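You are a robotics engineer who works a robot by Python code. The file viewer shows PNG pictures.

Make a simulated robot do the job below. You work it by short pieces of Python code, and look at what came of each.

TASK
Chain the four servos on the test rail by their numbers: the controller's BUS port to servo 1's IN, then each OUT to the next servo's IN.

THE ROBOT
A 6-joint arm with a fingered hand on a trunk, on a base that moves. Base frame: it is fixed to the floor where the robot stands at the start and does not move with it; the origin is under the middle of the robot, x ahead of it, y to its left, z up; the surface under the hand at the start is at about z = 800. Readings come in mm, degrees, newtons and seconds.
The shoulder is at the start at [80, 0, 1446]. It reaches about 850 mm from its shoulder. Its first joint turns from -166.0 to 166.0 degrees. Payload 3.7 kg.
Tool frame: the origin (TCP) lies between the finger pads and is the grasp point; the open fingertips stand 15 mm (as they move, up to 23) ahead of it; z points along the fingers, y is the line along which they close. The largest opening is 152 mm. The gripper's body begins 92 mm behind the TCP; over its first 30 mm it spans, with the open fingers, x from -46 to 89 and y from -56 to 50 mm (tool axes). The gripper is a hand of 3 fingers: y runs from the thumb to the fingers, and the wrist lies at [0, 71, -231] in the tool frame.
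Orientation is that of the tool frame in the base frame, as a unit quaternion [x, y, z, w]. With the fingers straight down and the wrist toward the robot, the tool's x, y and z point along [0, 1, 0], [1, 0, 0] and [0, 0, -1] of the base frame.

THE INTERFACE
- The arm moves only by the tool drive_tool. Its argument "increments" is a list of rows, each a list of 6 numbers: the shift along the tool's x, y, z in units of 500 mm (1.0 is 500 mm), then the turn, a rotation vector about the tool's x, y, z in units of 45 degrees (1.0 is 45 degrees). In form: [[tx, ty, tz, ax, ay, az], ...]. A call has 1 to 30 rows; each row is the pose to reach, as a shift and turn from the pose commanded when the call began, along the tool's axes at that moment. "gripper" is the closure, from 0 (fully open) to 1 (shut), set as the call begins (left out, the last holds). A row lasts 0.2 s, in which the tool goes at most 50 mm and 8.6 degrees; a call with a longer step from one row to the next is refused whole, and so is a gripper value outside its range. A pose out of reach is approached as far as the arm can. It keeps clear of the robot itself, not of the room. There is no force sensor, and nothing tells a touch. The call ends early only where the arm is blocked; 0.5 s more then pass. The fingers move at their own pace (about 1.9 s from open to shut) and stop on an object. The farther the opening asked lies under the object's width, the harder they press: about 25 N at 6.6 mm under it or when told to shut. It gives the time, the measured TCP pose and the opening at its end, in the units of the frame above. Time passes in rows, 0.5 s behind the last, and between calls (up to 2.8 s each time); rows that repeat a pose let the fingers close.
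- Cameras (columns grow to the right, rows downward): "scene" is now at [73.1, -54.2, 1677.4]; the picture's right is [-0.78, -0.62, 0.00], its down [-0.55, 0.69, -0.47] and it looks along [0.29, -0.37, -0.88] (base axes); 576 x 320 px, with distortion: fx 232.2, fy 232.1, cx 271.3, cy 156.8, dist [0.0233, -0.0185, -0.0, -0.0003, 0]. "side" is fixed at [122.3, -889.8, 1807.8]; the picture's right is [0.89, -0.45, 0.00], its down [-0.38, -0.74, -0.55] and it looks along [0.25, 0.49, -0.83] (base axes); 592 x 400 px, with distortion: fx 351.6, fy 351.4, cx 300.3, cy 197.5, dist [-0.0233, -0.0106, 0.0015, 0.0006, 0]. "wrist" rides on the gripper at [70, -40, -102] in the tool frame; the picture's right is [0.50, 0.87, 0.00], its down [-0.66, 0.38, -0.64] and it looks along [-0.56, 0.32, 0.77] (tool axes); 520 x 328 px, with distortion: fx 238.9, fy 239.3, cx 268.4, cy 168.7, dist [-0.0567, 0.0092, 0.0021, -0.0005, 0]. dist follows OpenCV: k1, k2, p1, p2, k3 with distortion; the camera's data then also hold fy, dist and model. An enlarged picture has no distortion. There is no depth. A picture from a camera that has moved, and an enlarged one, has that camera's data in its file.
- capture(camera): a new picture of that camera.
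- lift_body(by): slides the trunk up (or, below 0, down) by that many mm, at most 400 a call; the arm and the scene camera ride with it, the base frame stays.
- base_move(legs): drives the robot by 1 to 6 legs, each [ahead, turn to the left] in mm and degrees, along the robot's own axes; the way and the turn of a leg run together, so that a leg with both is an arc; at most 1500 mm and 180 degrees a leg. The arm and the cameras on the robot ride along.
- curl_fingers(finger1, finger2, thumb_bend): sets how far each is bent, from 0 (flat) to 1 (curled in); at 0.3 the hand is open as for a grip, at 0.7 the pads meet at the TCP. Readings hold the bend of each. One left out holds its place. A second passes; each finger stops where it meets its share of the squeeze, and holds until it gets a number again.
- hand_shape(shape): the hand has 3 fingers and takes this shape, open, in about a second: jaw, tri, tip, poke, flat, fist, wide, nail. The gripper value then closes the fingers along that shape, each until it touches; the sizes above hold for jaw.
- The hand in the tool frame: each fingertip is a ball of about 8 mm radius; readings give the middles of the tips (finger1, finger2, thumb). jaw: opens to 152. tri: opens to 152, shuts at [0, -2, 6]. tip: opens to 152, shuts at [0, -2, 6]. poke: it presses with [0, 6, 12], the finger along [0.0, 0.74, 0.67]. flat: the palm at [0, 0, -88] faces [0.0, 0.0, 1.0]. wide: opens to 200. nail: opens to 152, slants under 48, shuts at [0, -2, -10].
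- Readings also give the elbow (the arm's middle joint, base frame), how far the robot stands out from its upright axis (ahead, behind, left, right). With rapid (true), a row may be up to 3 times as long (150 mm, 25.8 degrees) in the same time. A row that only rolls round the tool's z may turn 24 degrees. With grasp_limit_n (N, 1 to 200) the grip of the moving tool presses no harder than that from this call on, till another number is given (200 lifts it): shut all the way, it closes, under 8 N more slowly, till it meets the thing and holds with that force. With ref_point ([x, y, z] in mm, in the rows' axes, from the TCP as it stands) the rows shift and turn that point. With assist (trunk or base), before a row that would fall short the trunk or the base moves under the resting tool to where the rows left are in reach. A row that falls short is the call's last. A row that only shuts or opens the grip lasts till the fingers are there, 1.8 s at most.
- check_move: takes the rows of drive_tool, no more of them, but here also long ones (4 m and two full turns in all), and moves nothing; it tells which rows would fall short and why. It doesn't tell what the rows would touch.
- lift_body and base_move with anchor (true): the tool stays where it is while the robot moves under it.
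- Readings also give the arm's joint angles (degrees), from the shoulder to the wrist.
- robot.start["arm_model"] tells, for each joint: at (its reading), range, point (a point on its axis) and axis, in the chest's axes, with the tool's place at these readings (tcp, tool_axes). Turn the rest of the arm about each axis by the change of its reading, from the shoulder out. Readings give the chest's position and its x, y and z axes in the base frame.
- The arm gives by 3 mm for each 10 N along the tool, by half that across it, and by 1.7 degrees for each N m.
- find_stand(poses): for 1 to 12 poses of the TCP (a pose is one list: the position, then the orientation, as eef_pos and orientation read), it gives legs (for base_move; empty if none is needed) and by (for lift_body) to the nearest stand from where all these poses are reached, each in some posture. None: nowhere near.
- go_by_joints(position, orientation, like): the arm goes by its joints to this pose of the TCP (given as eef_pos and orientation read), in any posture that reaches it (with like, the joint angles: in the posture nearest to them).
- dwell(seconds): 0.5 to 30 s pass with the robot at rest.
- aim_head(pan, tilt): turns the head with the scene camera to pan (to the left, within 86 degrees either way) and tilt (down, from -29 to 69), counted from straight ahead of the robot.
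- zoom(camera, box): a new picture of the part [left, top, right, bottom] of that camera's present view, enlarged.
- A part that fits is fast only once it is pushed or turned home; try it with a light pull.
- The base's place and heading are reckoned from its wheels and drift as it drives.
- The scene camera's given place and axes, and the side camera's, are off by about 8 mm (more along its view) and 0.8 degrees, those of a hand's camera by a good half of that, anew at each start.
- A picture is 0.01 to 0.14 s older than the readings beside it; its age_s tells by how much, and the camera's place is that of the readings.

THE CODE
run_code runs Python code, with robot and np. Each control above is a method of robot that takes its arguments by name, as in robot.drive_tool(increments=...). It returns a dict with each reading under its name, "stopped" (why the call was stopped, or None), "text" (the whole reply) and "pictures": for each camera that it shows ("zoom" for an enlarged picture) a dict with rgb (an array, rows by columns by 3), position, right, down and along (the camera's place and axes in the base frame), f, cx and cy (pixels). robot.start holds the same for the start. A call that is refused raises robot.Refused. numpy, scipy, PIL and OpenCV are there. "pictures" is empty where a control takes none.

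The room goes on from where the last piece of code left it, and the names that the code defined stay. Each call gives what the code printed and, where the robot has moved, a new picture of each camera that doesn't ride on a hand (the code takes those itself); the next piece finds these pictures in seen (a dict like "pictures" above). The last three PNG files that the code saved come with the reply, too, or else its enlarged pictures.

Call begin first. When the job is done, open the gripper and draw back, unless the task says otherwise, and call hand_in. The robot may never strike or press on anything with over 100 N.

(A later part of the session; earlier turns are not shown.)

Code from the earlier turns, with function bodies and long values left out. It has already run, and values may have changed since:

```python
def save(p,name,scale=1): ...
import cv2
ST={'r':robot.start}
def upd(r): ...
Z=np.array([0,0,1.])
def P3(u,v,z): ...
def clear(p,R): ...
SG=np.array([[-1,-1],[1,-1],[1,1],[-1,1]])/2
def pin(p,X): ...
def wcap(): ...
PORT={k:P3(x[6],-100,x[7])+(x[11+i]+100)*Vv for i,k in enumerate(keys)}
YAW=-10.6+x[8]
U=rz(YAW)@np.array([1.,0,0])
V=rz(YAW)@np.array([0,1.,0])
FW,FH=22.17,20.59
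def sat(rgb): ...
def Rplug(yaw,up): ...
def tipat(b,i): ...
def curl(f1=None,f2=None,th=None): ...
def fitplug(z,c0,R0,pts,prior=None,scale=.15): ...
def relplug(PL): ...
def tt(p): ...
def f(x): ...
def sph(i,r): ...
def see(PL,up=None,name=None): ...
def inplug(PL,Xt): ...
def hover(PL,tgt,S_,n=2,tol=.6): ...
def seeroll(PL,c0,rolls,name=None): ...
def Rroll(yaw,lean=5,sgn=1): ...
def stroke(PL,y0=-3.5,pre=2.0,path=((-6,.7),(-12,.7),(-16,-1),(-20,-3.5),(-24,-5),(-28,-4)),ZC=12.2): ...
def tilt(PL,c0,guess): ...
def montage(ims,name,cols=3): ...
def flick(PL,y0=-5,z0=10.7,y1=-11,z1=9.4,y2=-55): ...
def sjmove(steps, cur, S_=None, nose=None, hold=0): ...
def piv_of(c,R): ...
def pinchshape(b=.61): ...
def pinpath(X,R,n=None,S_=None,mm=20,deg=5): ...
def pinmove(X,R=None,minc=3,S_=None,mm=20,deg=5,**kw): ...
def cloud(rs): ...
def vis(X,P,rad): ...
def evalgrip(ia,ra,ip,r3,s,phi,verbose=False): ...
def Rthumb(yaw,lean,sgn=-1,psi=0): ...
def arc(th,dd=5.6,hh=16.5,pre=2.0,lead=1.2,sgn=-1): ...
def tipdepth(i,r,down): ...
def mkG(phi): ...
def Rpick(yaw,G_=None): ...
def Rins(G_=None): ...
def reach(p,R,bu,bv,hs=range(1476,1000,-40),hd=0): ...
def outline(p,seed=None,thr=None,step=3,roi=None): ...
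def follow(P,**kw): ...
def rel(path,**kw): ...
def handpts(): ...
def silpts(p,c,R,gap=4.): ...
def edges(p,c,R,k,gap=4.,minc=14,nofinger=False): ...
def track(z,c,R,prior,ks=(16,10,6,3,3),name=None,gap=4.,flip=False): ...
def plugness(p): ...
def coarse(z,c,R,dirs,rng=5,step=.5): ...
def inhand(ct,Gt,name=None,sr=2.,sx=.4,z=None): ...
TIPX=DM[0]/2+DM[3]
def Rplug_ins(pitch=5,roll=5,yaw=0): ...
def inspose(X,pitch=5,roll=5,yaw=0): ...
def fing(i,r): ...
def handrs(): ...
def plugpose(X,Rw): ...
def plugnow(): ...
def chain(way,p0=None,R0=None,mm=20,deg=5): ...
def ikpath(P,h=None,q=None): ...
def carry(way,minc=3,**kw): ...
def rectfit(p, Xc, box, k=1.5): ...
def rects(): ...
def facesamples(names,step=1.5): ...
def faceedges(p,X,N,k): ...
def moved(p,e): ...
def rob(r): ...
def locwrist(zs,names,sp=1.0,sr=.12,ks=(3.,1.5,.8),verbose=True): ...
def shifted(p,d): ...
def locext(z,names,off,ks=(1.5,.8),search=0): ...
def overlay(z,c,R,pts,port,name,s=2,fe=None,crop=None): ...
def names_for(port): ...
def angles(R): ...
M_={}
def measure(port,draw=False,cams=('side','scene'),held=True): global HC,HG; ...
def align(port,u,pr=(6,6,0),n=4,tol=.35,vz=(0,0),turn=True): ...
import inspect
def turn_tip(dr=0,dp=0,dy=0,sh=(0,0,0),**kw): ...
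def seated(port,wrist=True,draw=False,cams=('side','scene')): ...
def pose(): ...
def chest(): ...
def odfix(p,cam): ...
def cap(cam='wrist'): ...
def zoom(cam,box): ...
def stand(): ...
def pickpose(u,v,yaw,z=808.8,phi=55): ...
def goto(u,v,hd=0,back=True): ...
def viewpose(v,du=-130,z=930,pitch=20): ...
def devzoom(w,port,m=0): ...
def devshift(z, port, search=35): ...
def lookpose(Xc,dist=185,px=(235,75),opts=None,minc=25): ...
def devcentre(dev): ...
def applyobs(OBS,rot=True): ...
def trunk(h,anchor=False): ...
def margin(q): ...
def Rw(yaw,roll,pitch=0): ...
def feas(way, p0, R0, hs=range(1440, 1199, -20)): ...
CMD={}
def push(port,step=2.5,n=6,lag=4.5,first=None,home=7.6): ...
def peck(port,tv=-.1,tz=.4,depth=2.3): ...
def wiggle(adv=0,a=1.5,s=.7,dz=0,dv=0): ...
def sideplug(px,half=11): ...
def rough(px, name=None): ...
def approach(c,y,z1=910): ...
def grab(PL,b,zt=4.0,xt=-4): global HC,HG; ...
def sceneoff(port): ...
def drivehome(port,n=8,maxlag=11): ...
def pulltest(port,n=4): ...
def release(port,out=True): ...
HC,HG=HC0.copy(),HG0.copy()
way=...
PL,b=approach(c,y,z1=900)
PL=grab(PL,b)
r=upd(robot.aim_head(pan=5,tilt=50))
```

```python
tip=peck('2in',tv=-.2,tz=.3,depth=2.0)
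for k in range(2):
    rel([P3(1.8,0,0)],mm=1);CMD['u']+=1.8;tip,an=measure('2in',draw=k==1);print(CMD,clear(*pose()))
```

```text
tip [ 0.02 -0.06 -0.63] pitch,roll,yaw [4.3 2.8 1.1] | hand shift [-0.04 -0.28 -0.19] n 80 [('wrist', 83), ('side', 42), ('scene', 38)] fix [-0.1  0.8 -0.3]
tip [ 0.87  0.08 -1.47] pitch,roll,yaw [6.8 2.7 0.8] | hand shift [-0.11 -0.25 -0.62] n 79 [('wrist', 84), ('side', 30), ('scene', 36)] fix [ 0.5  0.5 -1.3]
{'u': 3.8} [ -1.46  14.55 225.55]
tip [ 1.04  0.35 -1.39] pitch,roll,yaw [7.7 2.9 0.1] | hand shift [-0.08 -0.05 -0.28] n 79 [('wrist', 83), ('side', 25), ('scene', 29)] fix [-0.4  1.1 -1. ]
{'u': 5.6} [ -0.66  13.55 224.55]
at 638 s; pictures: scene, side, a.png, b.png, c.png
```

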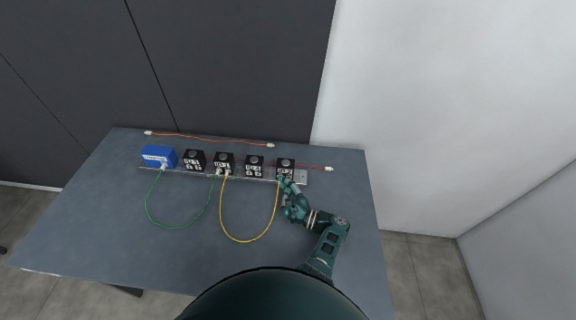

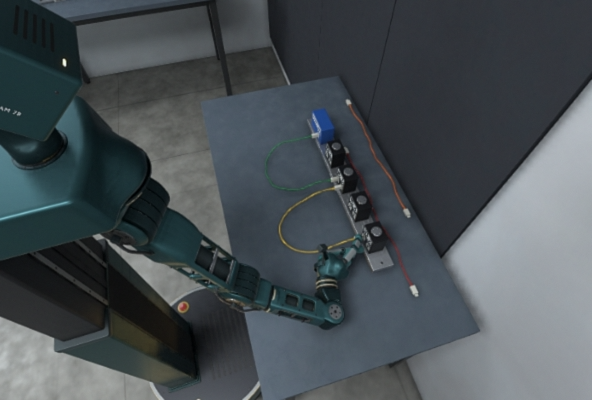

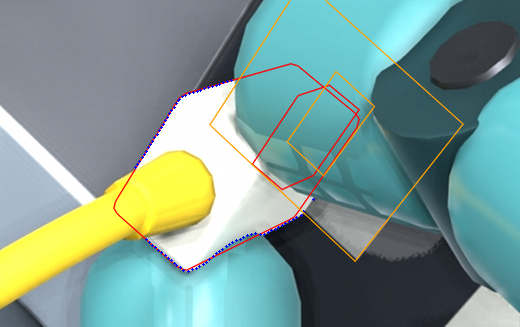

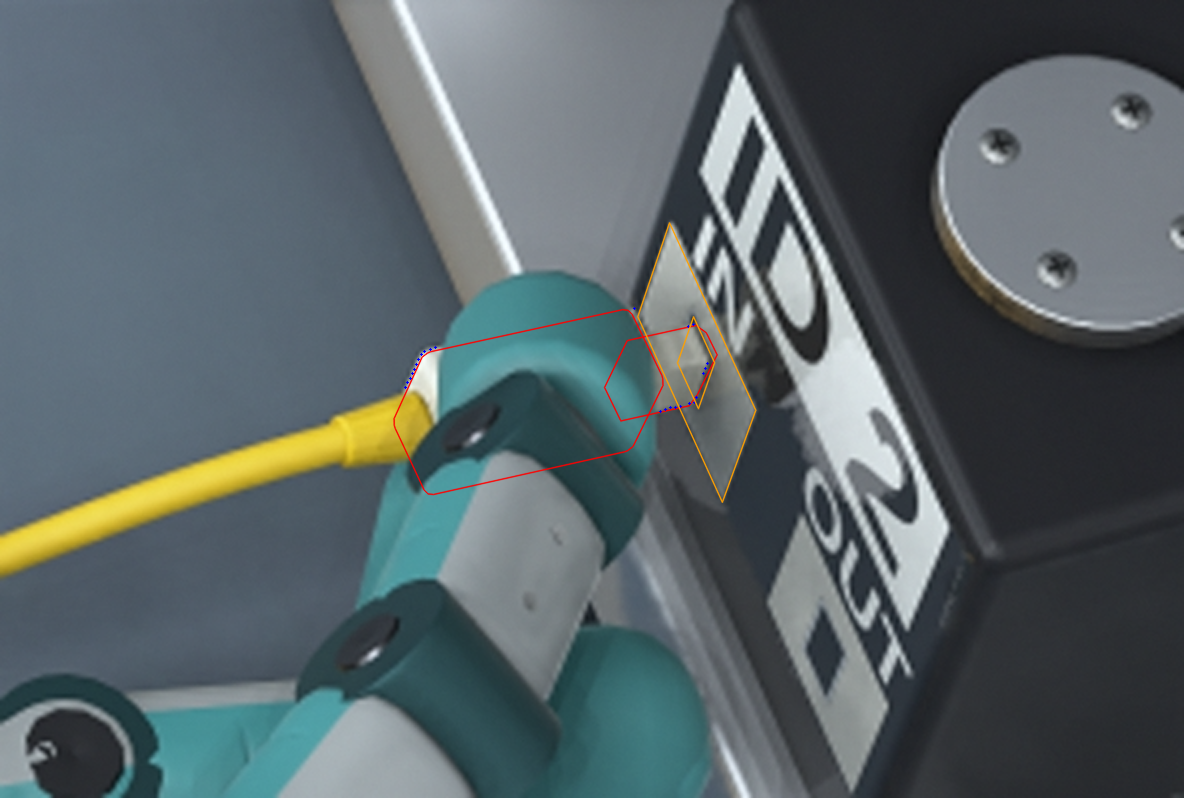

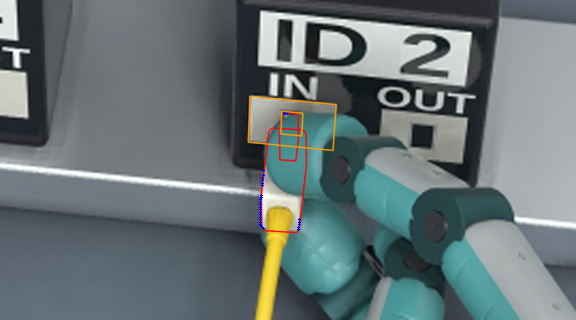

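```python
src=inspect.getsource(measure)
src=src.replace("            if len(pts)>3: ob2.append","            if len(pts) and nm!='wrist' and (c+R[:,0]*TIPX-PORT[port])@U>-.8: pts=unframe(z,port,pts)\n            if len(pts)>3: ob2.append")
SRC_measure=src
def unframe(z,port,pts):
    q=np.vstack([pin(z,PORT[port]+SG[:,:1]*(FW+1)*V+SG[:,1:]*(FH+1)*Z+U*d) for d in (0,9)]).astype(np.float32);h=cv2.convexHull(q)
    return pts[[cv2.pointPolygonTest(h,(float(a),float(b)),False)<0 for a,b in pts]]
exec(src)
for k in range(3): measure('2in',draw=k==2)
```

```text
tip [ 1.48 -0.24 -0.66] pitch,roll,yaw [ 5.8  2.6 -1.2] | hand shift [0.17 0.25 0.08] n 78 [('wrist', 83), ('side', 16), ('scene', 26)] fix [-0.3  1.1 -1. ]
tip [ 1.33 -0.24 -0.52] pitch,roll,yaw [ 5.6  2.7 -1.2] | hand shift [-0.01  0.    0.05] n 79 [('wrist', 82), ('side', 17), ('scene', 26)] fix [-0.5  1.1 -1. ]
tip [ 1.52 -0.24 -0.55] pitch,roll,yaw [ 5.5  2.6 -1.3] | hand shift [0.01 0.02 0.01] n 79 [('wrist', 83), ('side', 17), ('scene', 25)] fix [-0.3  1.1 -1. ]
at 638 s; pictures: a.png, b.png, c.png
```

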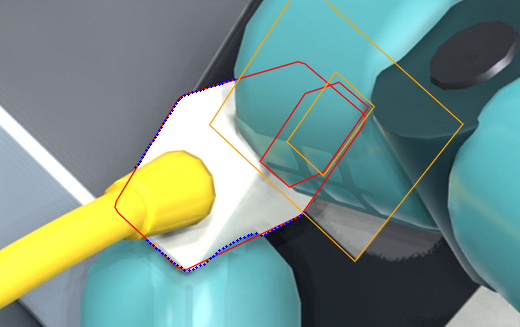

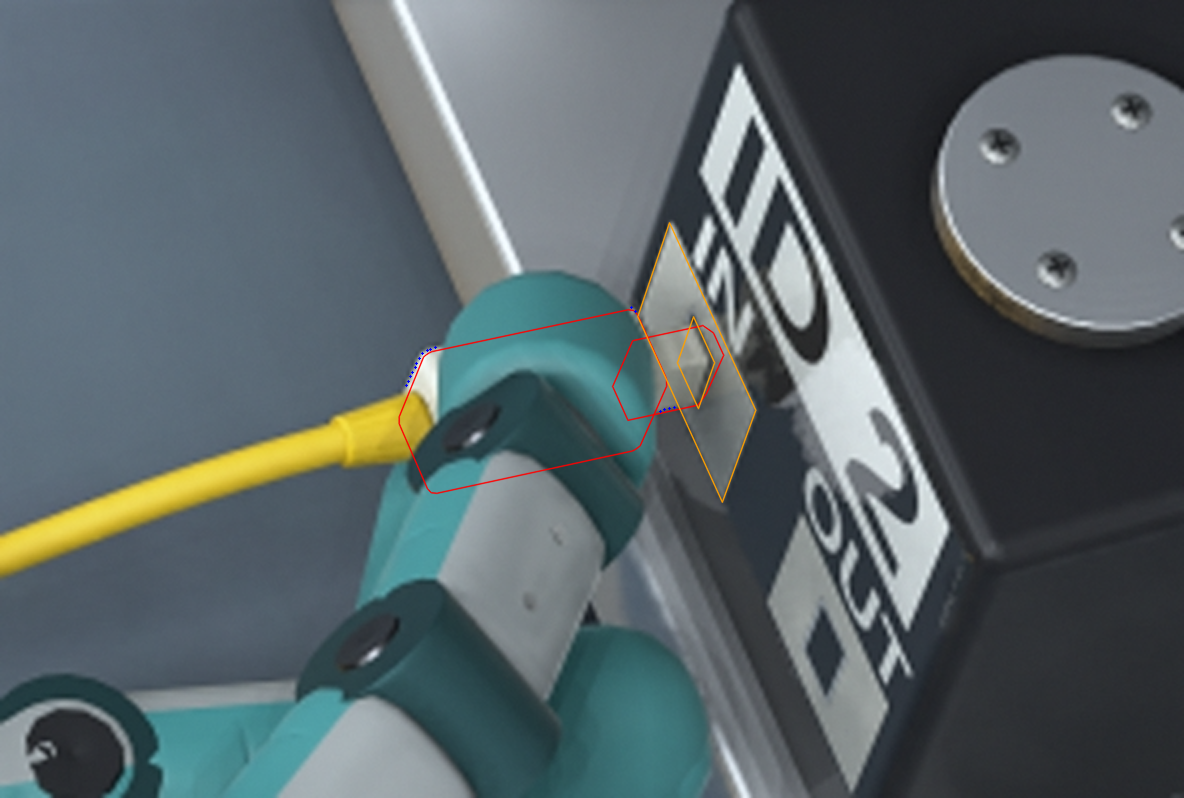

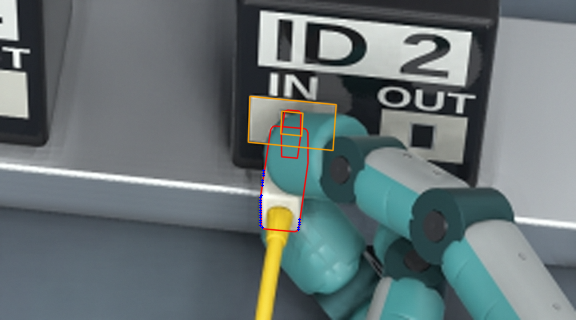

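```python
turn_tip(-1.0,-2.0,0,sh=(1.0,0,0.3));CMD['u']+=1;tip,an=measure('2in');print(clear(*pose()))
def drivehome(port,n=8,maxlag=11,clmin=-2.5):
    last=M_['tip'][0]
    for k in range(n):
        an=angles(M_['R']);cl=clear(*pose())
        dp=-np.clip(an[0]-1.5,-1,1)*.7;dr=np.clip(an[1]-2.5,-1,1)*.6;dy=-np.clip(an[2]+.5,-2,2)*.7
        if cl[0]<clmin: dp=max(dp,0);dr=min(dr,0)
        turn_tip(dr,dp,dy,sh=(1.8,0,0));CMD['u']+=1.8;tip,an=measure(port);print('   ',round(CMD['u'],1),clear(*pose()))
        if (tip[0]>6.7 and tip[0]-last<.2) or CMD['u']-tip[0]>maxlag+(3 if tip[0]>6 else 0): break
        last=tip[0]
    return tip
tip=drivehome('2in',maxlag=10);measure('2in',draw=True)
```

```text
tip [ 1.36 -0.29 -0.02] pitch,roll,yaw [ 2.7  3.1 -1.2] | hand shift [ 0.29 -0.07 -0.14] n 78 [('wrist', 82), ('side', 23), ('scene', 25)] fix [ 0.1  0.7 -0.7]
[ -2.88  14.8  225.8 ]
tip [ 1.23 -0.39 -0.01] pitch,roll,yaw [3.9 2.6 0.1] | hand shift [ 0.23 -0.47 -0.81] n 79 [('wrist', 80), ('side', 15), ('scene', 24)] fix [-0.3  0.5 -0.4]
    8.4 [ -2.18  12.28 223.28]
tip [ 1.22 -0.2  -0.16] pitch,roll,yaw [4.3 2.7 1.5] | hand shift [ 0.06 -0.35 -0.43] n 80 [('wrist', 82), ('side', 15), ('scene', 11)] fix [ 0.2  0.7 -0.6]
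    10.2 [ -3.72  12.96 223.96]
tip [ 1.65  0.33 -0.13] pitch,roll,yaw [5.7 2.4 2.1] | hand shift [ 0.26 -0.36 -0.33] n 83 [('wrist', 77), ('side', 14), ('scene', 24)] fix [ 0.2  0.7 -1.3]
    12.0 [ -2.15  12.21 223.21]
tip [ 1.56  0.66 -0.29] pitch,roll,yaw [6.1 2.3 2.8] | hand shift [-0.02 -0.12 -0.02] n 84 [('wrist', 77), ('side', 13), ('scene', 23)] fix [ 0.3  0.7 -1.3]
at 642 s; pictures: scene, side, a.png, b.png, c.png
```

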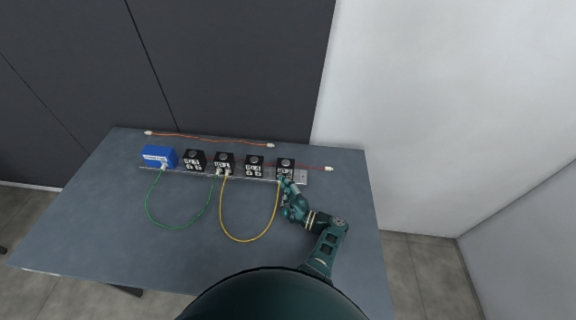

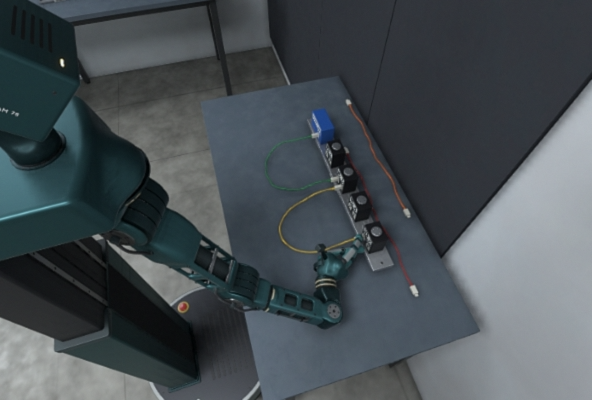

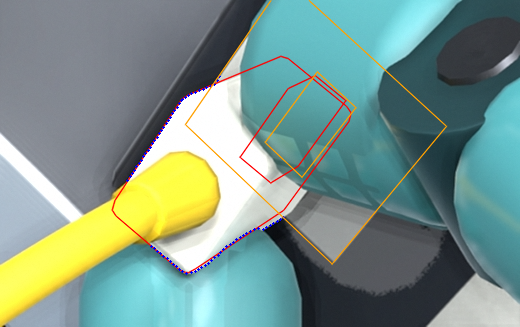

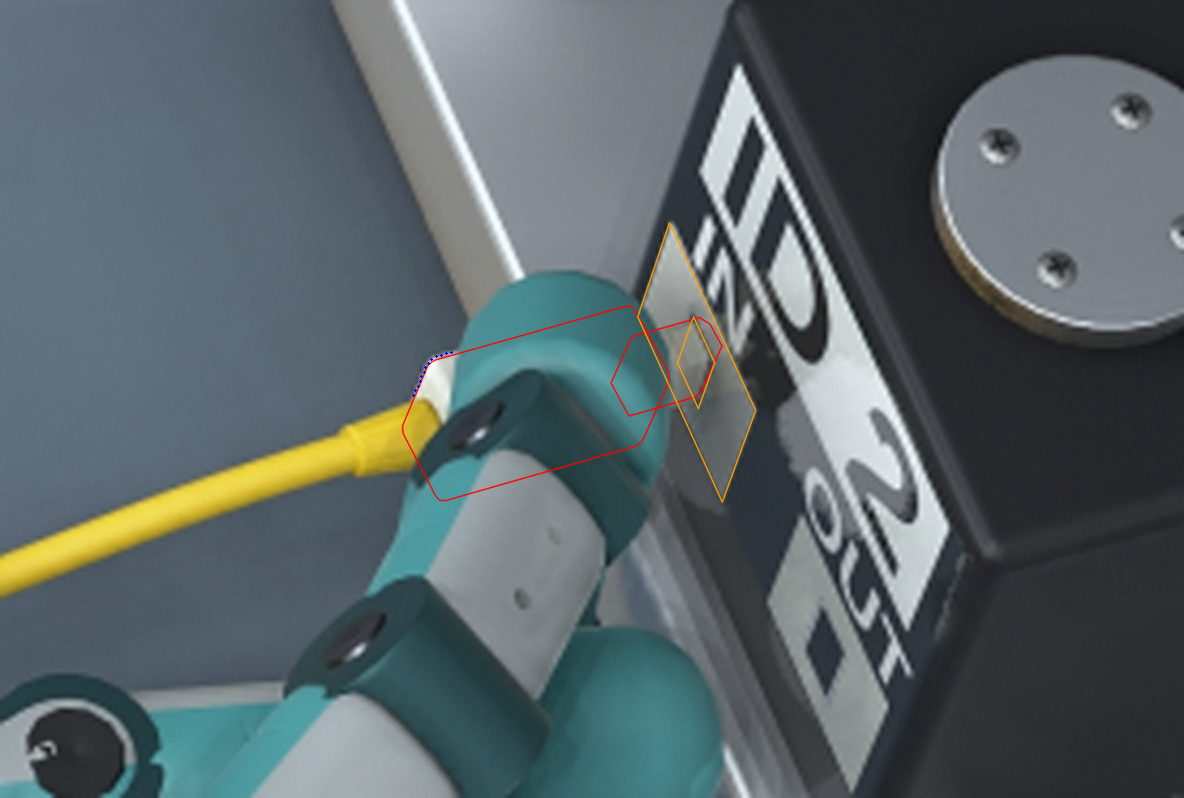

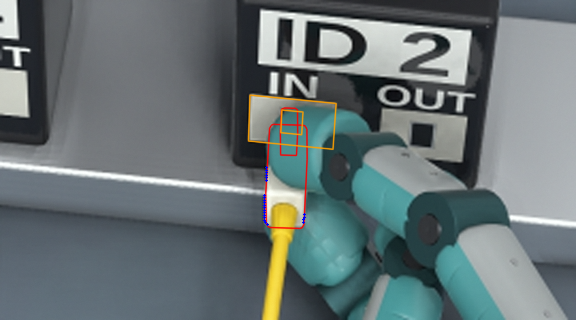

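```python
src=SRC_measure.replace("[(tR.T@(cc-tp)-HC)/1.5,","[(uvz(cc+Rr[:,0]*TIPX-PORT[port])[1:]-[-.2,.2])/np.array([.15,.25])*INS,(tR.T@(cc-tp)-HC)/1.5,")
src=src.replace("    for kk in (1.5,1.,.6):","    INS=float(M_.get('tip',[-9])[0]>.7 and (c+R[:,0]*TIPX-PORT[port])@U>-.5)\n    for kk in (1.5,1.,.6):")
SRC_measure2=src;exec(src)
for k in range(3): measure('2in',draw=k==2)
save(M_['views'][1][1],'c.png',2);print(ST['r']['fingertips'],clear(*pose()))
```

```text
tip [ 1.65 -0.18  0.16] pitch,roll,yaw [5.2 2.4 1.1] | hand shift [ 0.11  0.26 -0.05] n 83 [('wrist', 76), ('side', 14), ('scene', 26)] fix [ 0.2  0.7 -1.3]
tip [ 1.65 -0.19  0.18] pitch,roll,yaw [5.2 2.3 1.1] | hand shift [ 0.06 -0.03 -0.08] n 83 [('wrist', 77), ('side', 14), ('scene', 24)] fix [ 0.3  0.8 -1.4]
tip [ 1.61 -0.19  0.18] pitch,roll,yaw [5.2 2.2 1.1] | hand shift [ 0.01  0.   -0.02] n 83 [('wrist', 77), ('side', 14), ('scene', 23)] fix [ 0.2  0.7 -1.3]
[[13.8, 6.3, 10.2], [-12.1, 7.0, 8.5], [0.5, 36.2, -11.9]] [ -2.15  12.21 223.21]
at 642 s; pictures: a.png, b.png, c.png
```

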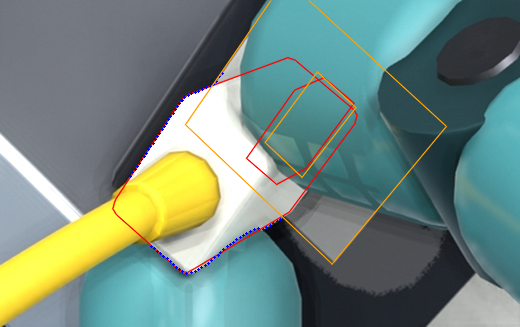

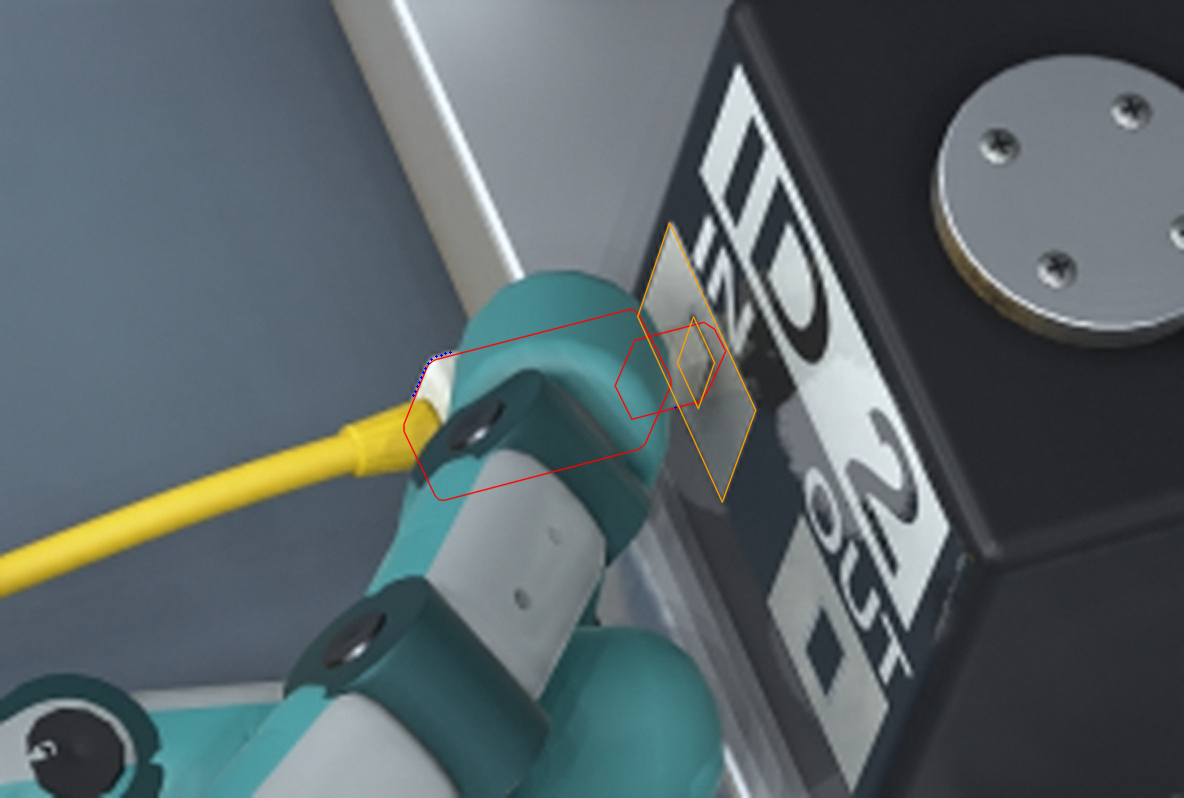

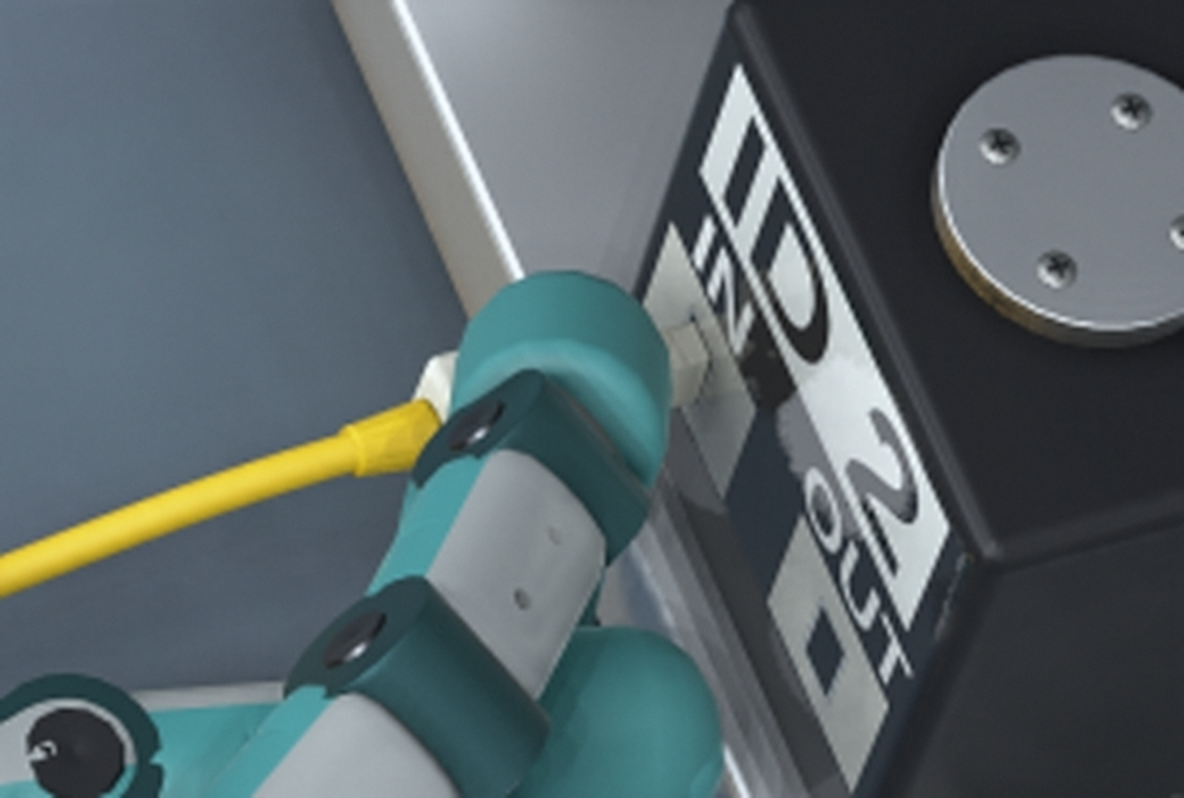

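```python
turn_tip(-3.0,-0.8,-1.0,sh=(-1.0,0,0));CMD['u']-=1;tip,an=measure('2in',draw=True);print(clear(*pose()),ST['r']['fingertips'])
```

```text
tip [ 1.72 -0.18  0.21] pitch,roll,yaw [6.3 3.1 0.6] | hand shift [ 0.5  -0.02 -0.14] n 87 [('wrist', 74), ('side', 14), ('scene', 23)] fix [ 0.3  0.5 -1.2]
[ -0.65  12.09 223.09] [[12.6, 7.5, 9.3], [-12.0, 6.8, 8.5], [0.5, 36.2, -11.9]]
at 643 s; pictures: scene, side, a.png, b.png, c.png
```

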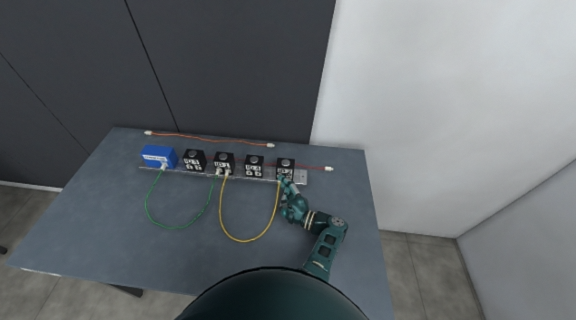

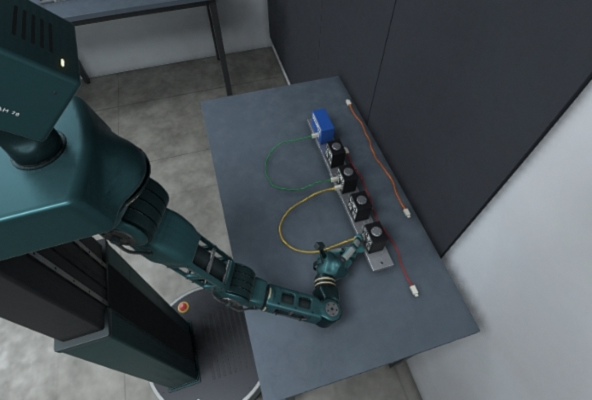

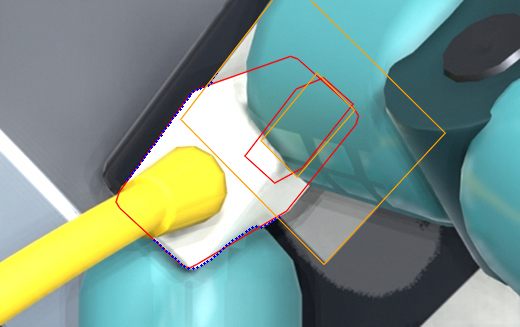

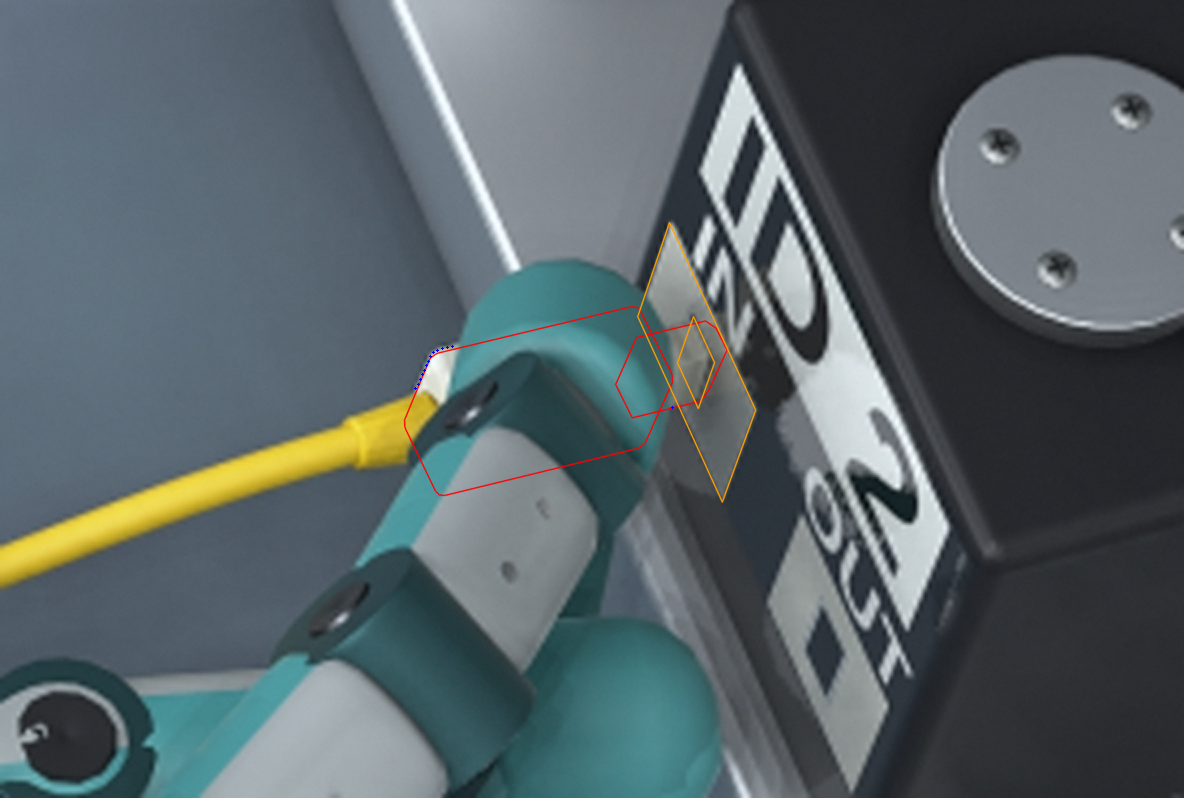

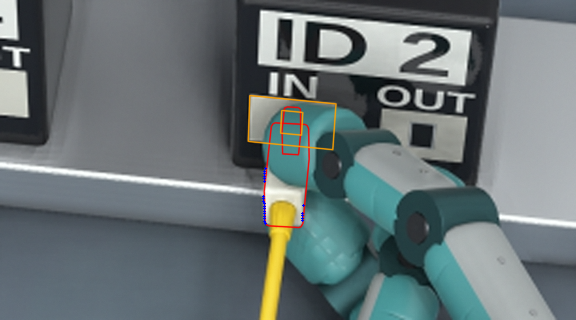

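```python
rel([P3(-6,0,0),P3(-14,0,0.3)],mm=2);M_['tip']=np.array([-3.,0,0])
for k in range(2): measure('2in')
print(ST['r']['fingertips'],HC,np.round(HG,2).tolist())
for pr in[(2,3),(3,3),(3,4),(3,5),(2,5)]: print(pr,clear(*inspose(PORT['2in']+Z*.8,*pr)))
measure('2in',draw=True)
```

```text
tip [-5.62  0.14  0.89] pitch,roll,yaw [ 2.8  5.6 -1.7] | hand shift [-0.43  0.95  1.81] n 76 [('wrist', 86), ('side', 51), ('scene', 28)] fix [-0.4  0.7 -0.4]
tip [-5.6   0.15  0.9 ] pitch,roll,yaw [ 2.7  5.8 -1.7] | hand shift [-0.06  0.03  0.09] n 76 [('wrist', 87), ('side', 51), ('scene', 28)] fix [-0.5  0.7 -0.3]
[[12.6, 7.5, 9.3], [-11.6, 7.1, 9.3], [0.5, 36.2, -11.9]] [ 0.44  6.29 18.28] [[-0.04, 1.0, 0.04], [0.57, -0.01, 0.82], [0.82, 0.06, -0.57]]
(2, 3) [ -5.45  16.22 227.22]
(3, 3) [ -4.45  16.14 227.14]
(3, 4) [ -3.64  16.13 227.13]
(3, 5) [ -2.82  16.13 227.13]
(2, 5) [ -3.83  16.21 227.21]
tip [-5.6   0.15  0.88] pitch,roll,yaw [ 2.7  5.8 -1.7] | hand shift [-0.06  0.04  0.09] n 76 [('wrist', 87), ('side', 52), ('scene', 28)] fix [-0.6  0.7 -0.3]
at 645 s; pictures: scene, side, a.png, b.png, c.png
```

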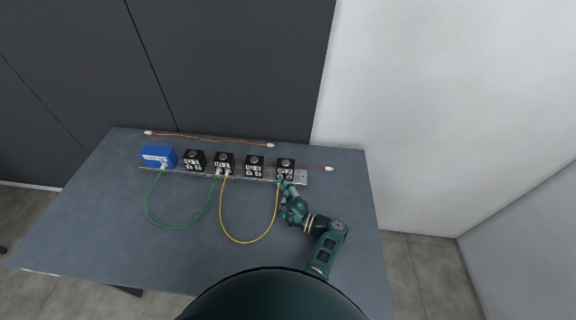

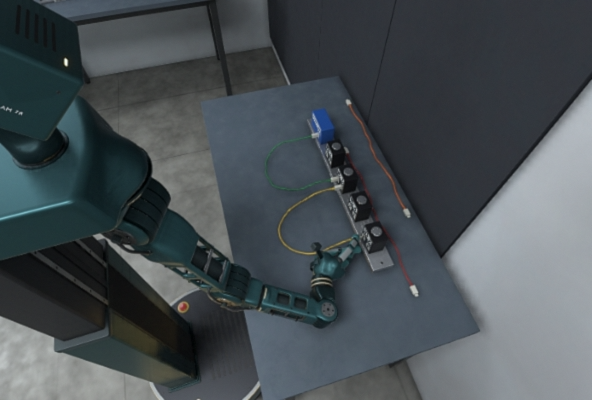

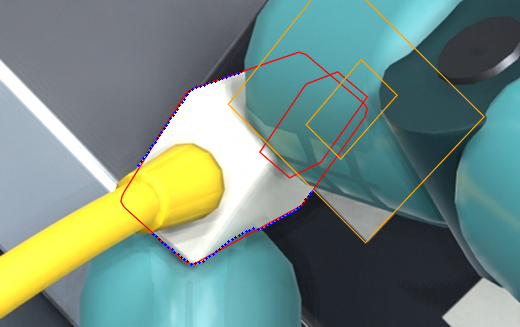

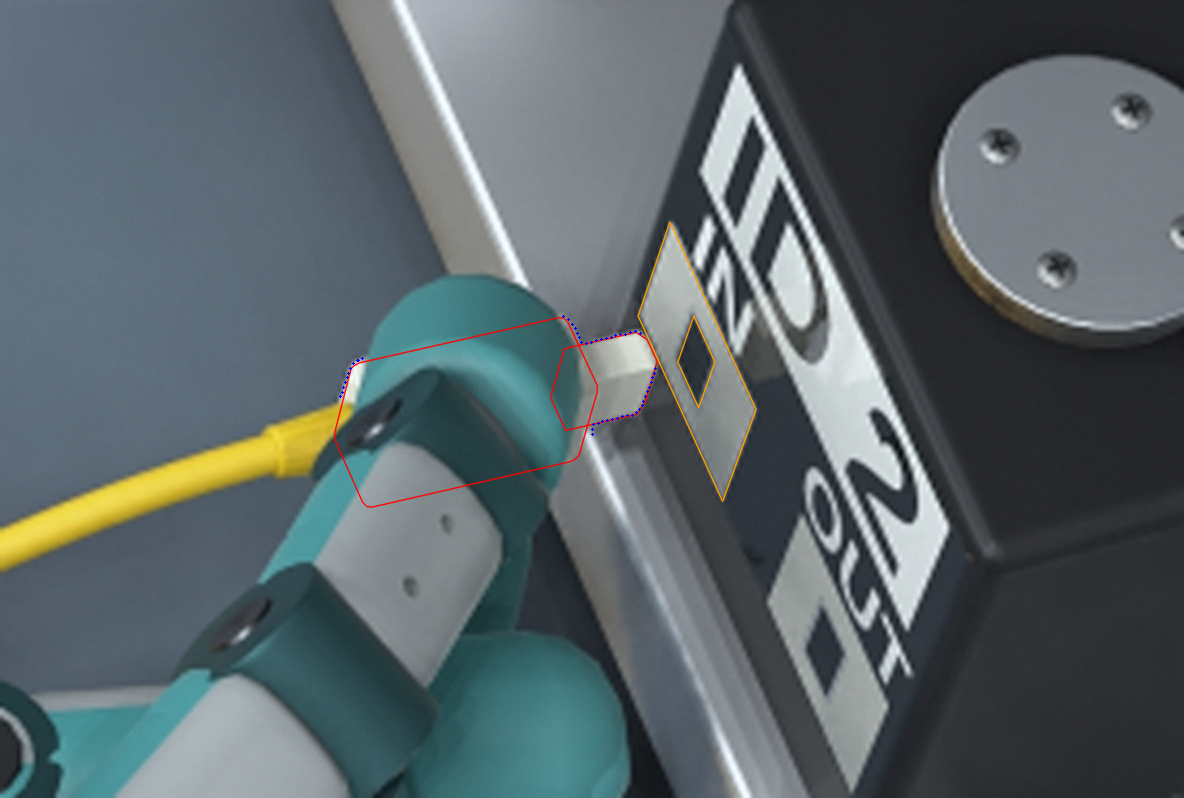

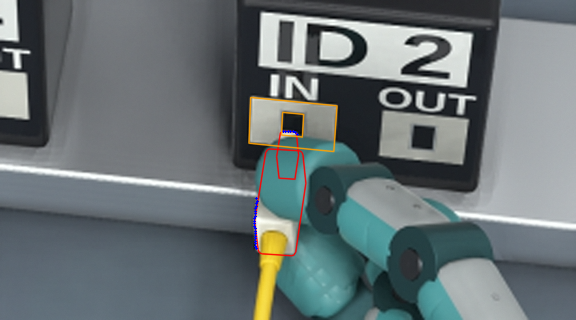

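```python
tip=align('2in',-1.5,pr=(5,4,0),n=4,tol=.3,vz=(-.1,.95));print(clear(*pose()))
tip=peck('2in',tv=-.1,tz=.95,depth=2.0);print(clear(*pose()));measure('2in',draw=True);save(M_['views'][1][1],'c.png',2)
```

```text
tip [-5.58  0.16  0.88] pitch,roll,yaw [ 2.7  5.8 -1.7] | hand shift [ 0.06 -0.04 -0.11] n 76 [('wrist', 87), ('side', 51), ('scene', 28)] fix [-0.4  0.7 -0.4]
tip [-0.93 -0.2   2.  ] pitch,roll,yaw [4.8 3.6 1.2] | hand shift [-0.   -0.15  0.12] n 82 [('wrist', 80), ('side', 37), ('scene', 27)] fix [-0.1  1.1 -1.1]
tip [-1.64  0.18  1.  ] pitch,roll,yaw [ 4.5  3.8 -1.3] | hand shift [-0.23  0.3   0.41] n 77 [('wrist', 82), ('side', 45), ('scene', 30)] fix [ 0.7  0.2 -0.9]
[  0.19  18.62 229.62]
tip [ 0.73 -0.23 -0.05] pitch,roll,yaw [ 6.   4.  -4.6] | hand shift [ 0.22  0.03 -0.99] n 77 [('wrist', 80), ('side', 19), ('scene', 19)] fix [ 0.2  1.8 -1.5]
[  0.39  14.7  225.7 ]
tip [ 0.64 -0.27  0.11] pitch,roll,yaw [ 5.8  3.5 -4.7] | hand shift [ 0.04 -0.01  0.  ] n 77 [('wrist', 82), ('side', 19), ('scene', 18)] fix [ 0.1  1.8 -1.4]
at 649 s; pictures: scene, side, a.png, b.png, c.png
```

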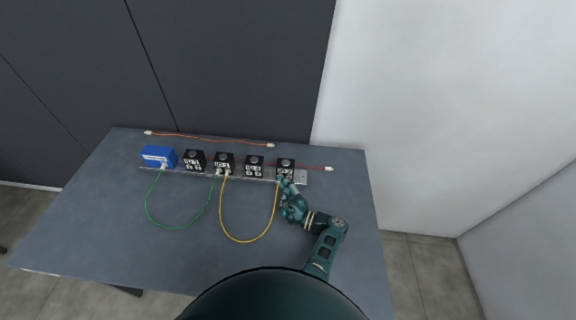

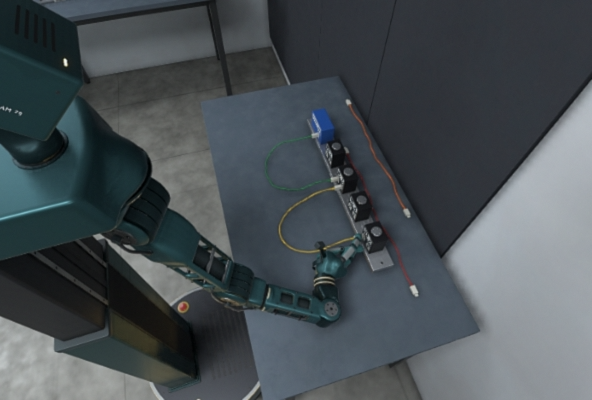

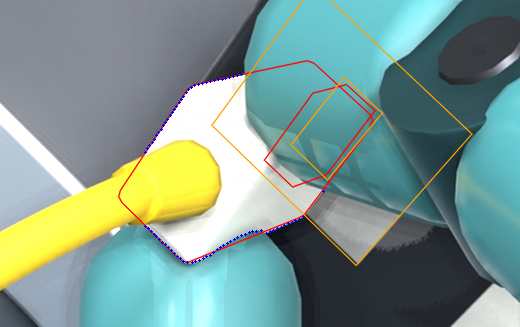

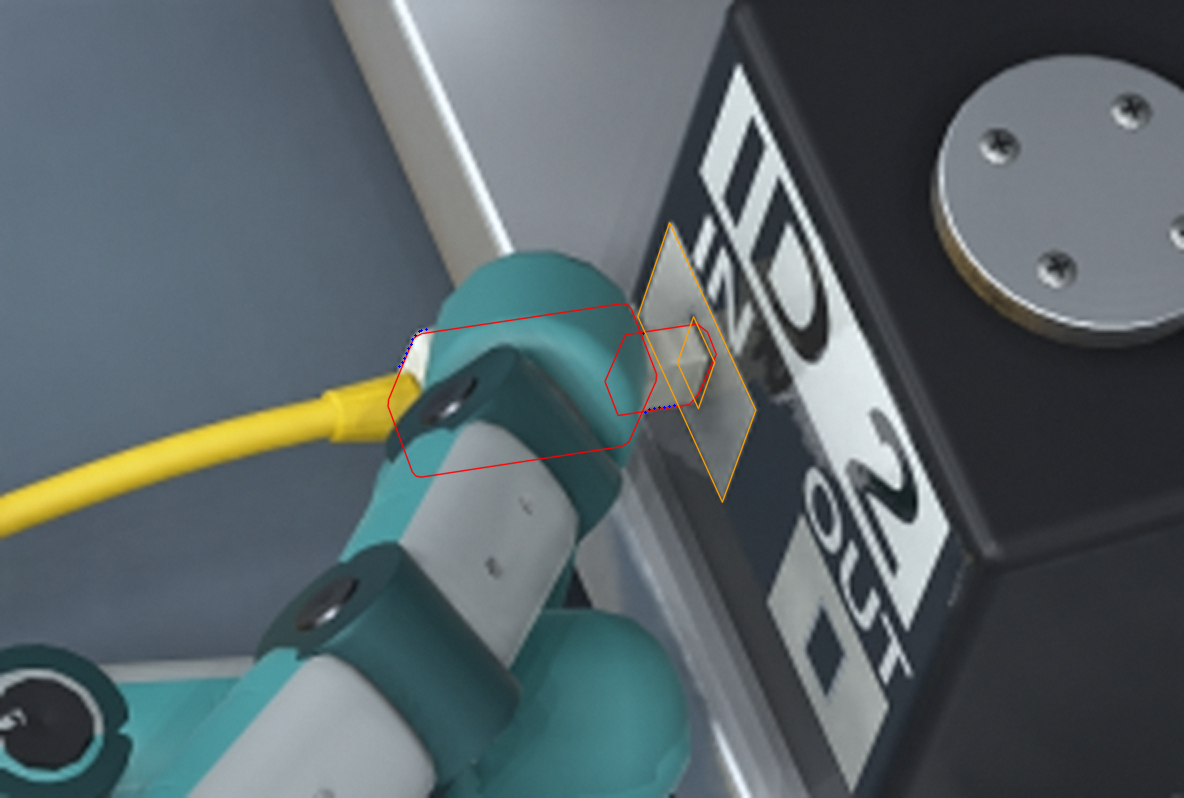

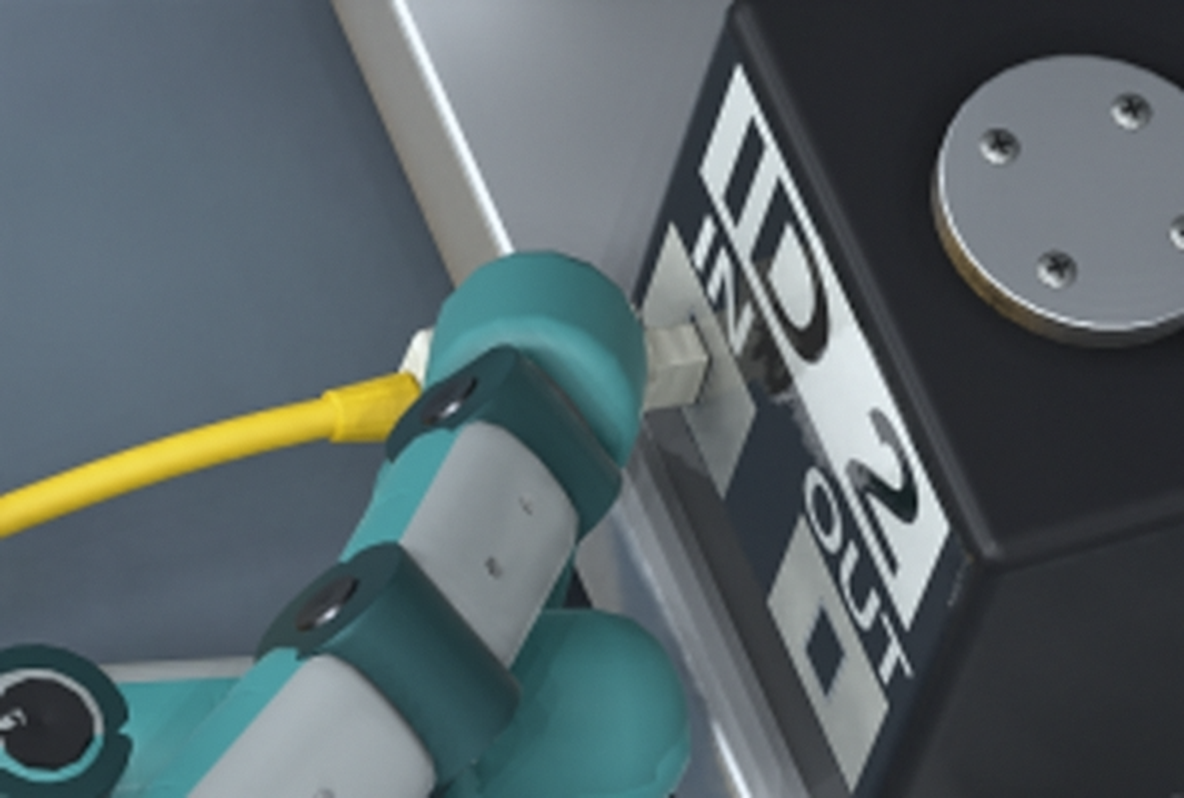

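```python
rel([P3(0.5,-1.5,-1.5),P3(1.5,-1.5,-1.5)],mm=1);CMD['u']+=1.5;tip,an=measure('2in');print(CMD,clear(*pose()),ST['r']['fingertips'][:2])
for k in range(2):
    an=angles(M_['R']);rel([P3(1.8,np.clip((an[2]+.5)*.3,-1,1),np.clip(-(an[0]-2)*.3,-.8,.8))],mm=1);CMD['u']+=1.8;tip,an=measure('2in',draw=k==1);print(CMD,clear(*pose()),ST['r']['fingertips'][:2])
save(M_['views'][1][1],'c.png',2)
```

```text
tip [ 0.7  -0.35 -0.35] pitch,roll,yaw [3.2 2.8 0.5] | hand shift [ 0.33 -0.7  -0.36] n 85 [('wrist', 83), ('side', 17), ('scene', 24)] fix [-0.2  1.5 -1. ]
{'u': 3.5} [ -2.31  13.98 224.98] [[12.6, 7.5, 10.5], [-12.9, 7.4, 8.4]]
tip [ 0.82 -0.48 -0.07] pitch,roll,yaw [3.9 2.2 2.2] | hand shift [ 0.02 -0.4  -0.45] n 91 [('wrist', 82), ('side', 16), ('scene', 22)] fix [ 0.6  0.9 -1.1]
{'u': 5.3} [ -1.21  12.87 223.87] [[12.6, 7.5, 10.5], [-12.0, 6.7, 8.8]]
tip [ 0.99 -0.25  0.11] pitch,roll,yaw [3.3 2.8 1.3] | hand shift [ 0.1  -0.07 -0.47] n 86 [('wrist', 82), ('side', 16), ('scene', 23)] fix [ 0.   1.2 -1.1]
{'u': 7.1} [ -2.06  13.37 224.37] [[12.6, 7.5, 10.5], [-12.0, 6.7, 8.8]]
at 652 s; pictures: scene, side, a.png, b.png, c.png
```

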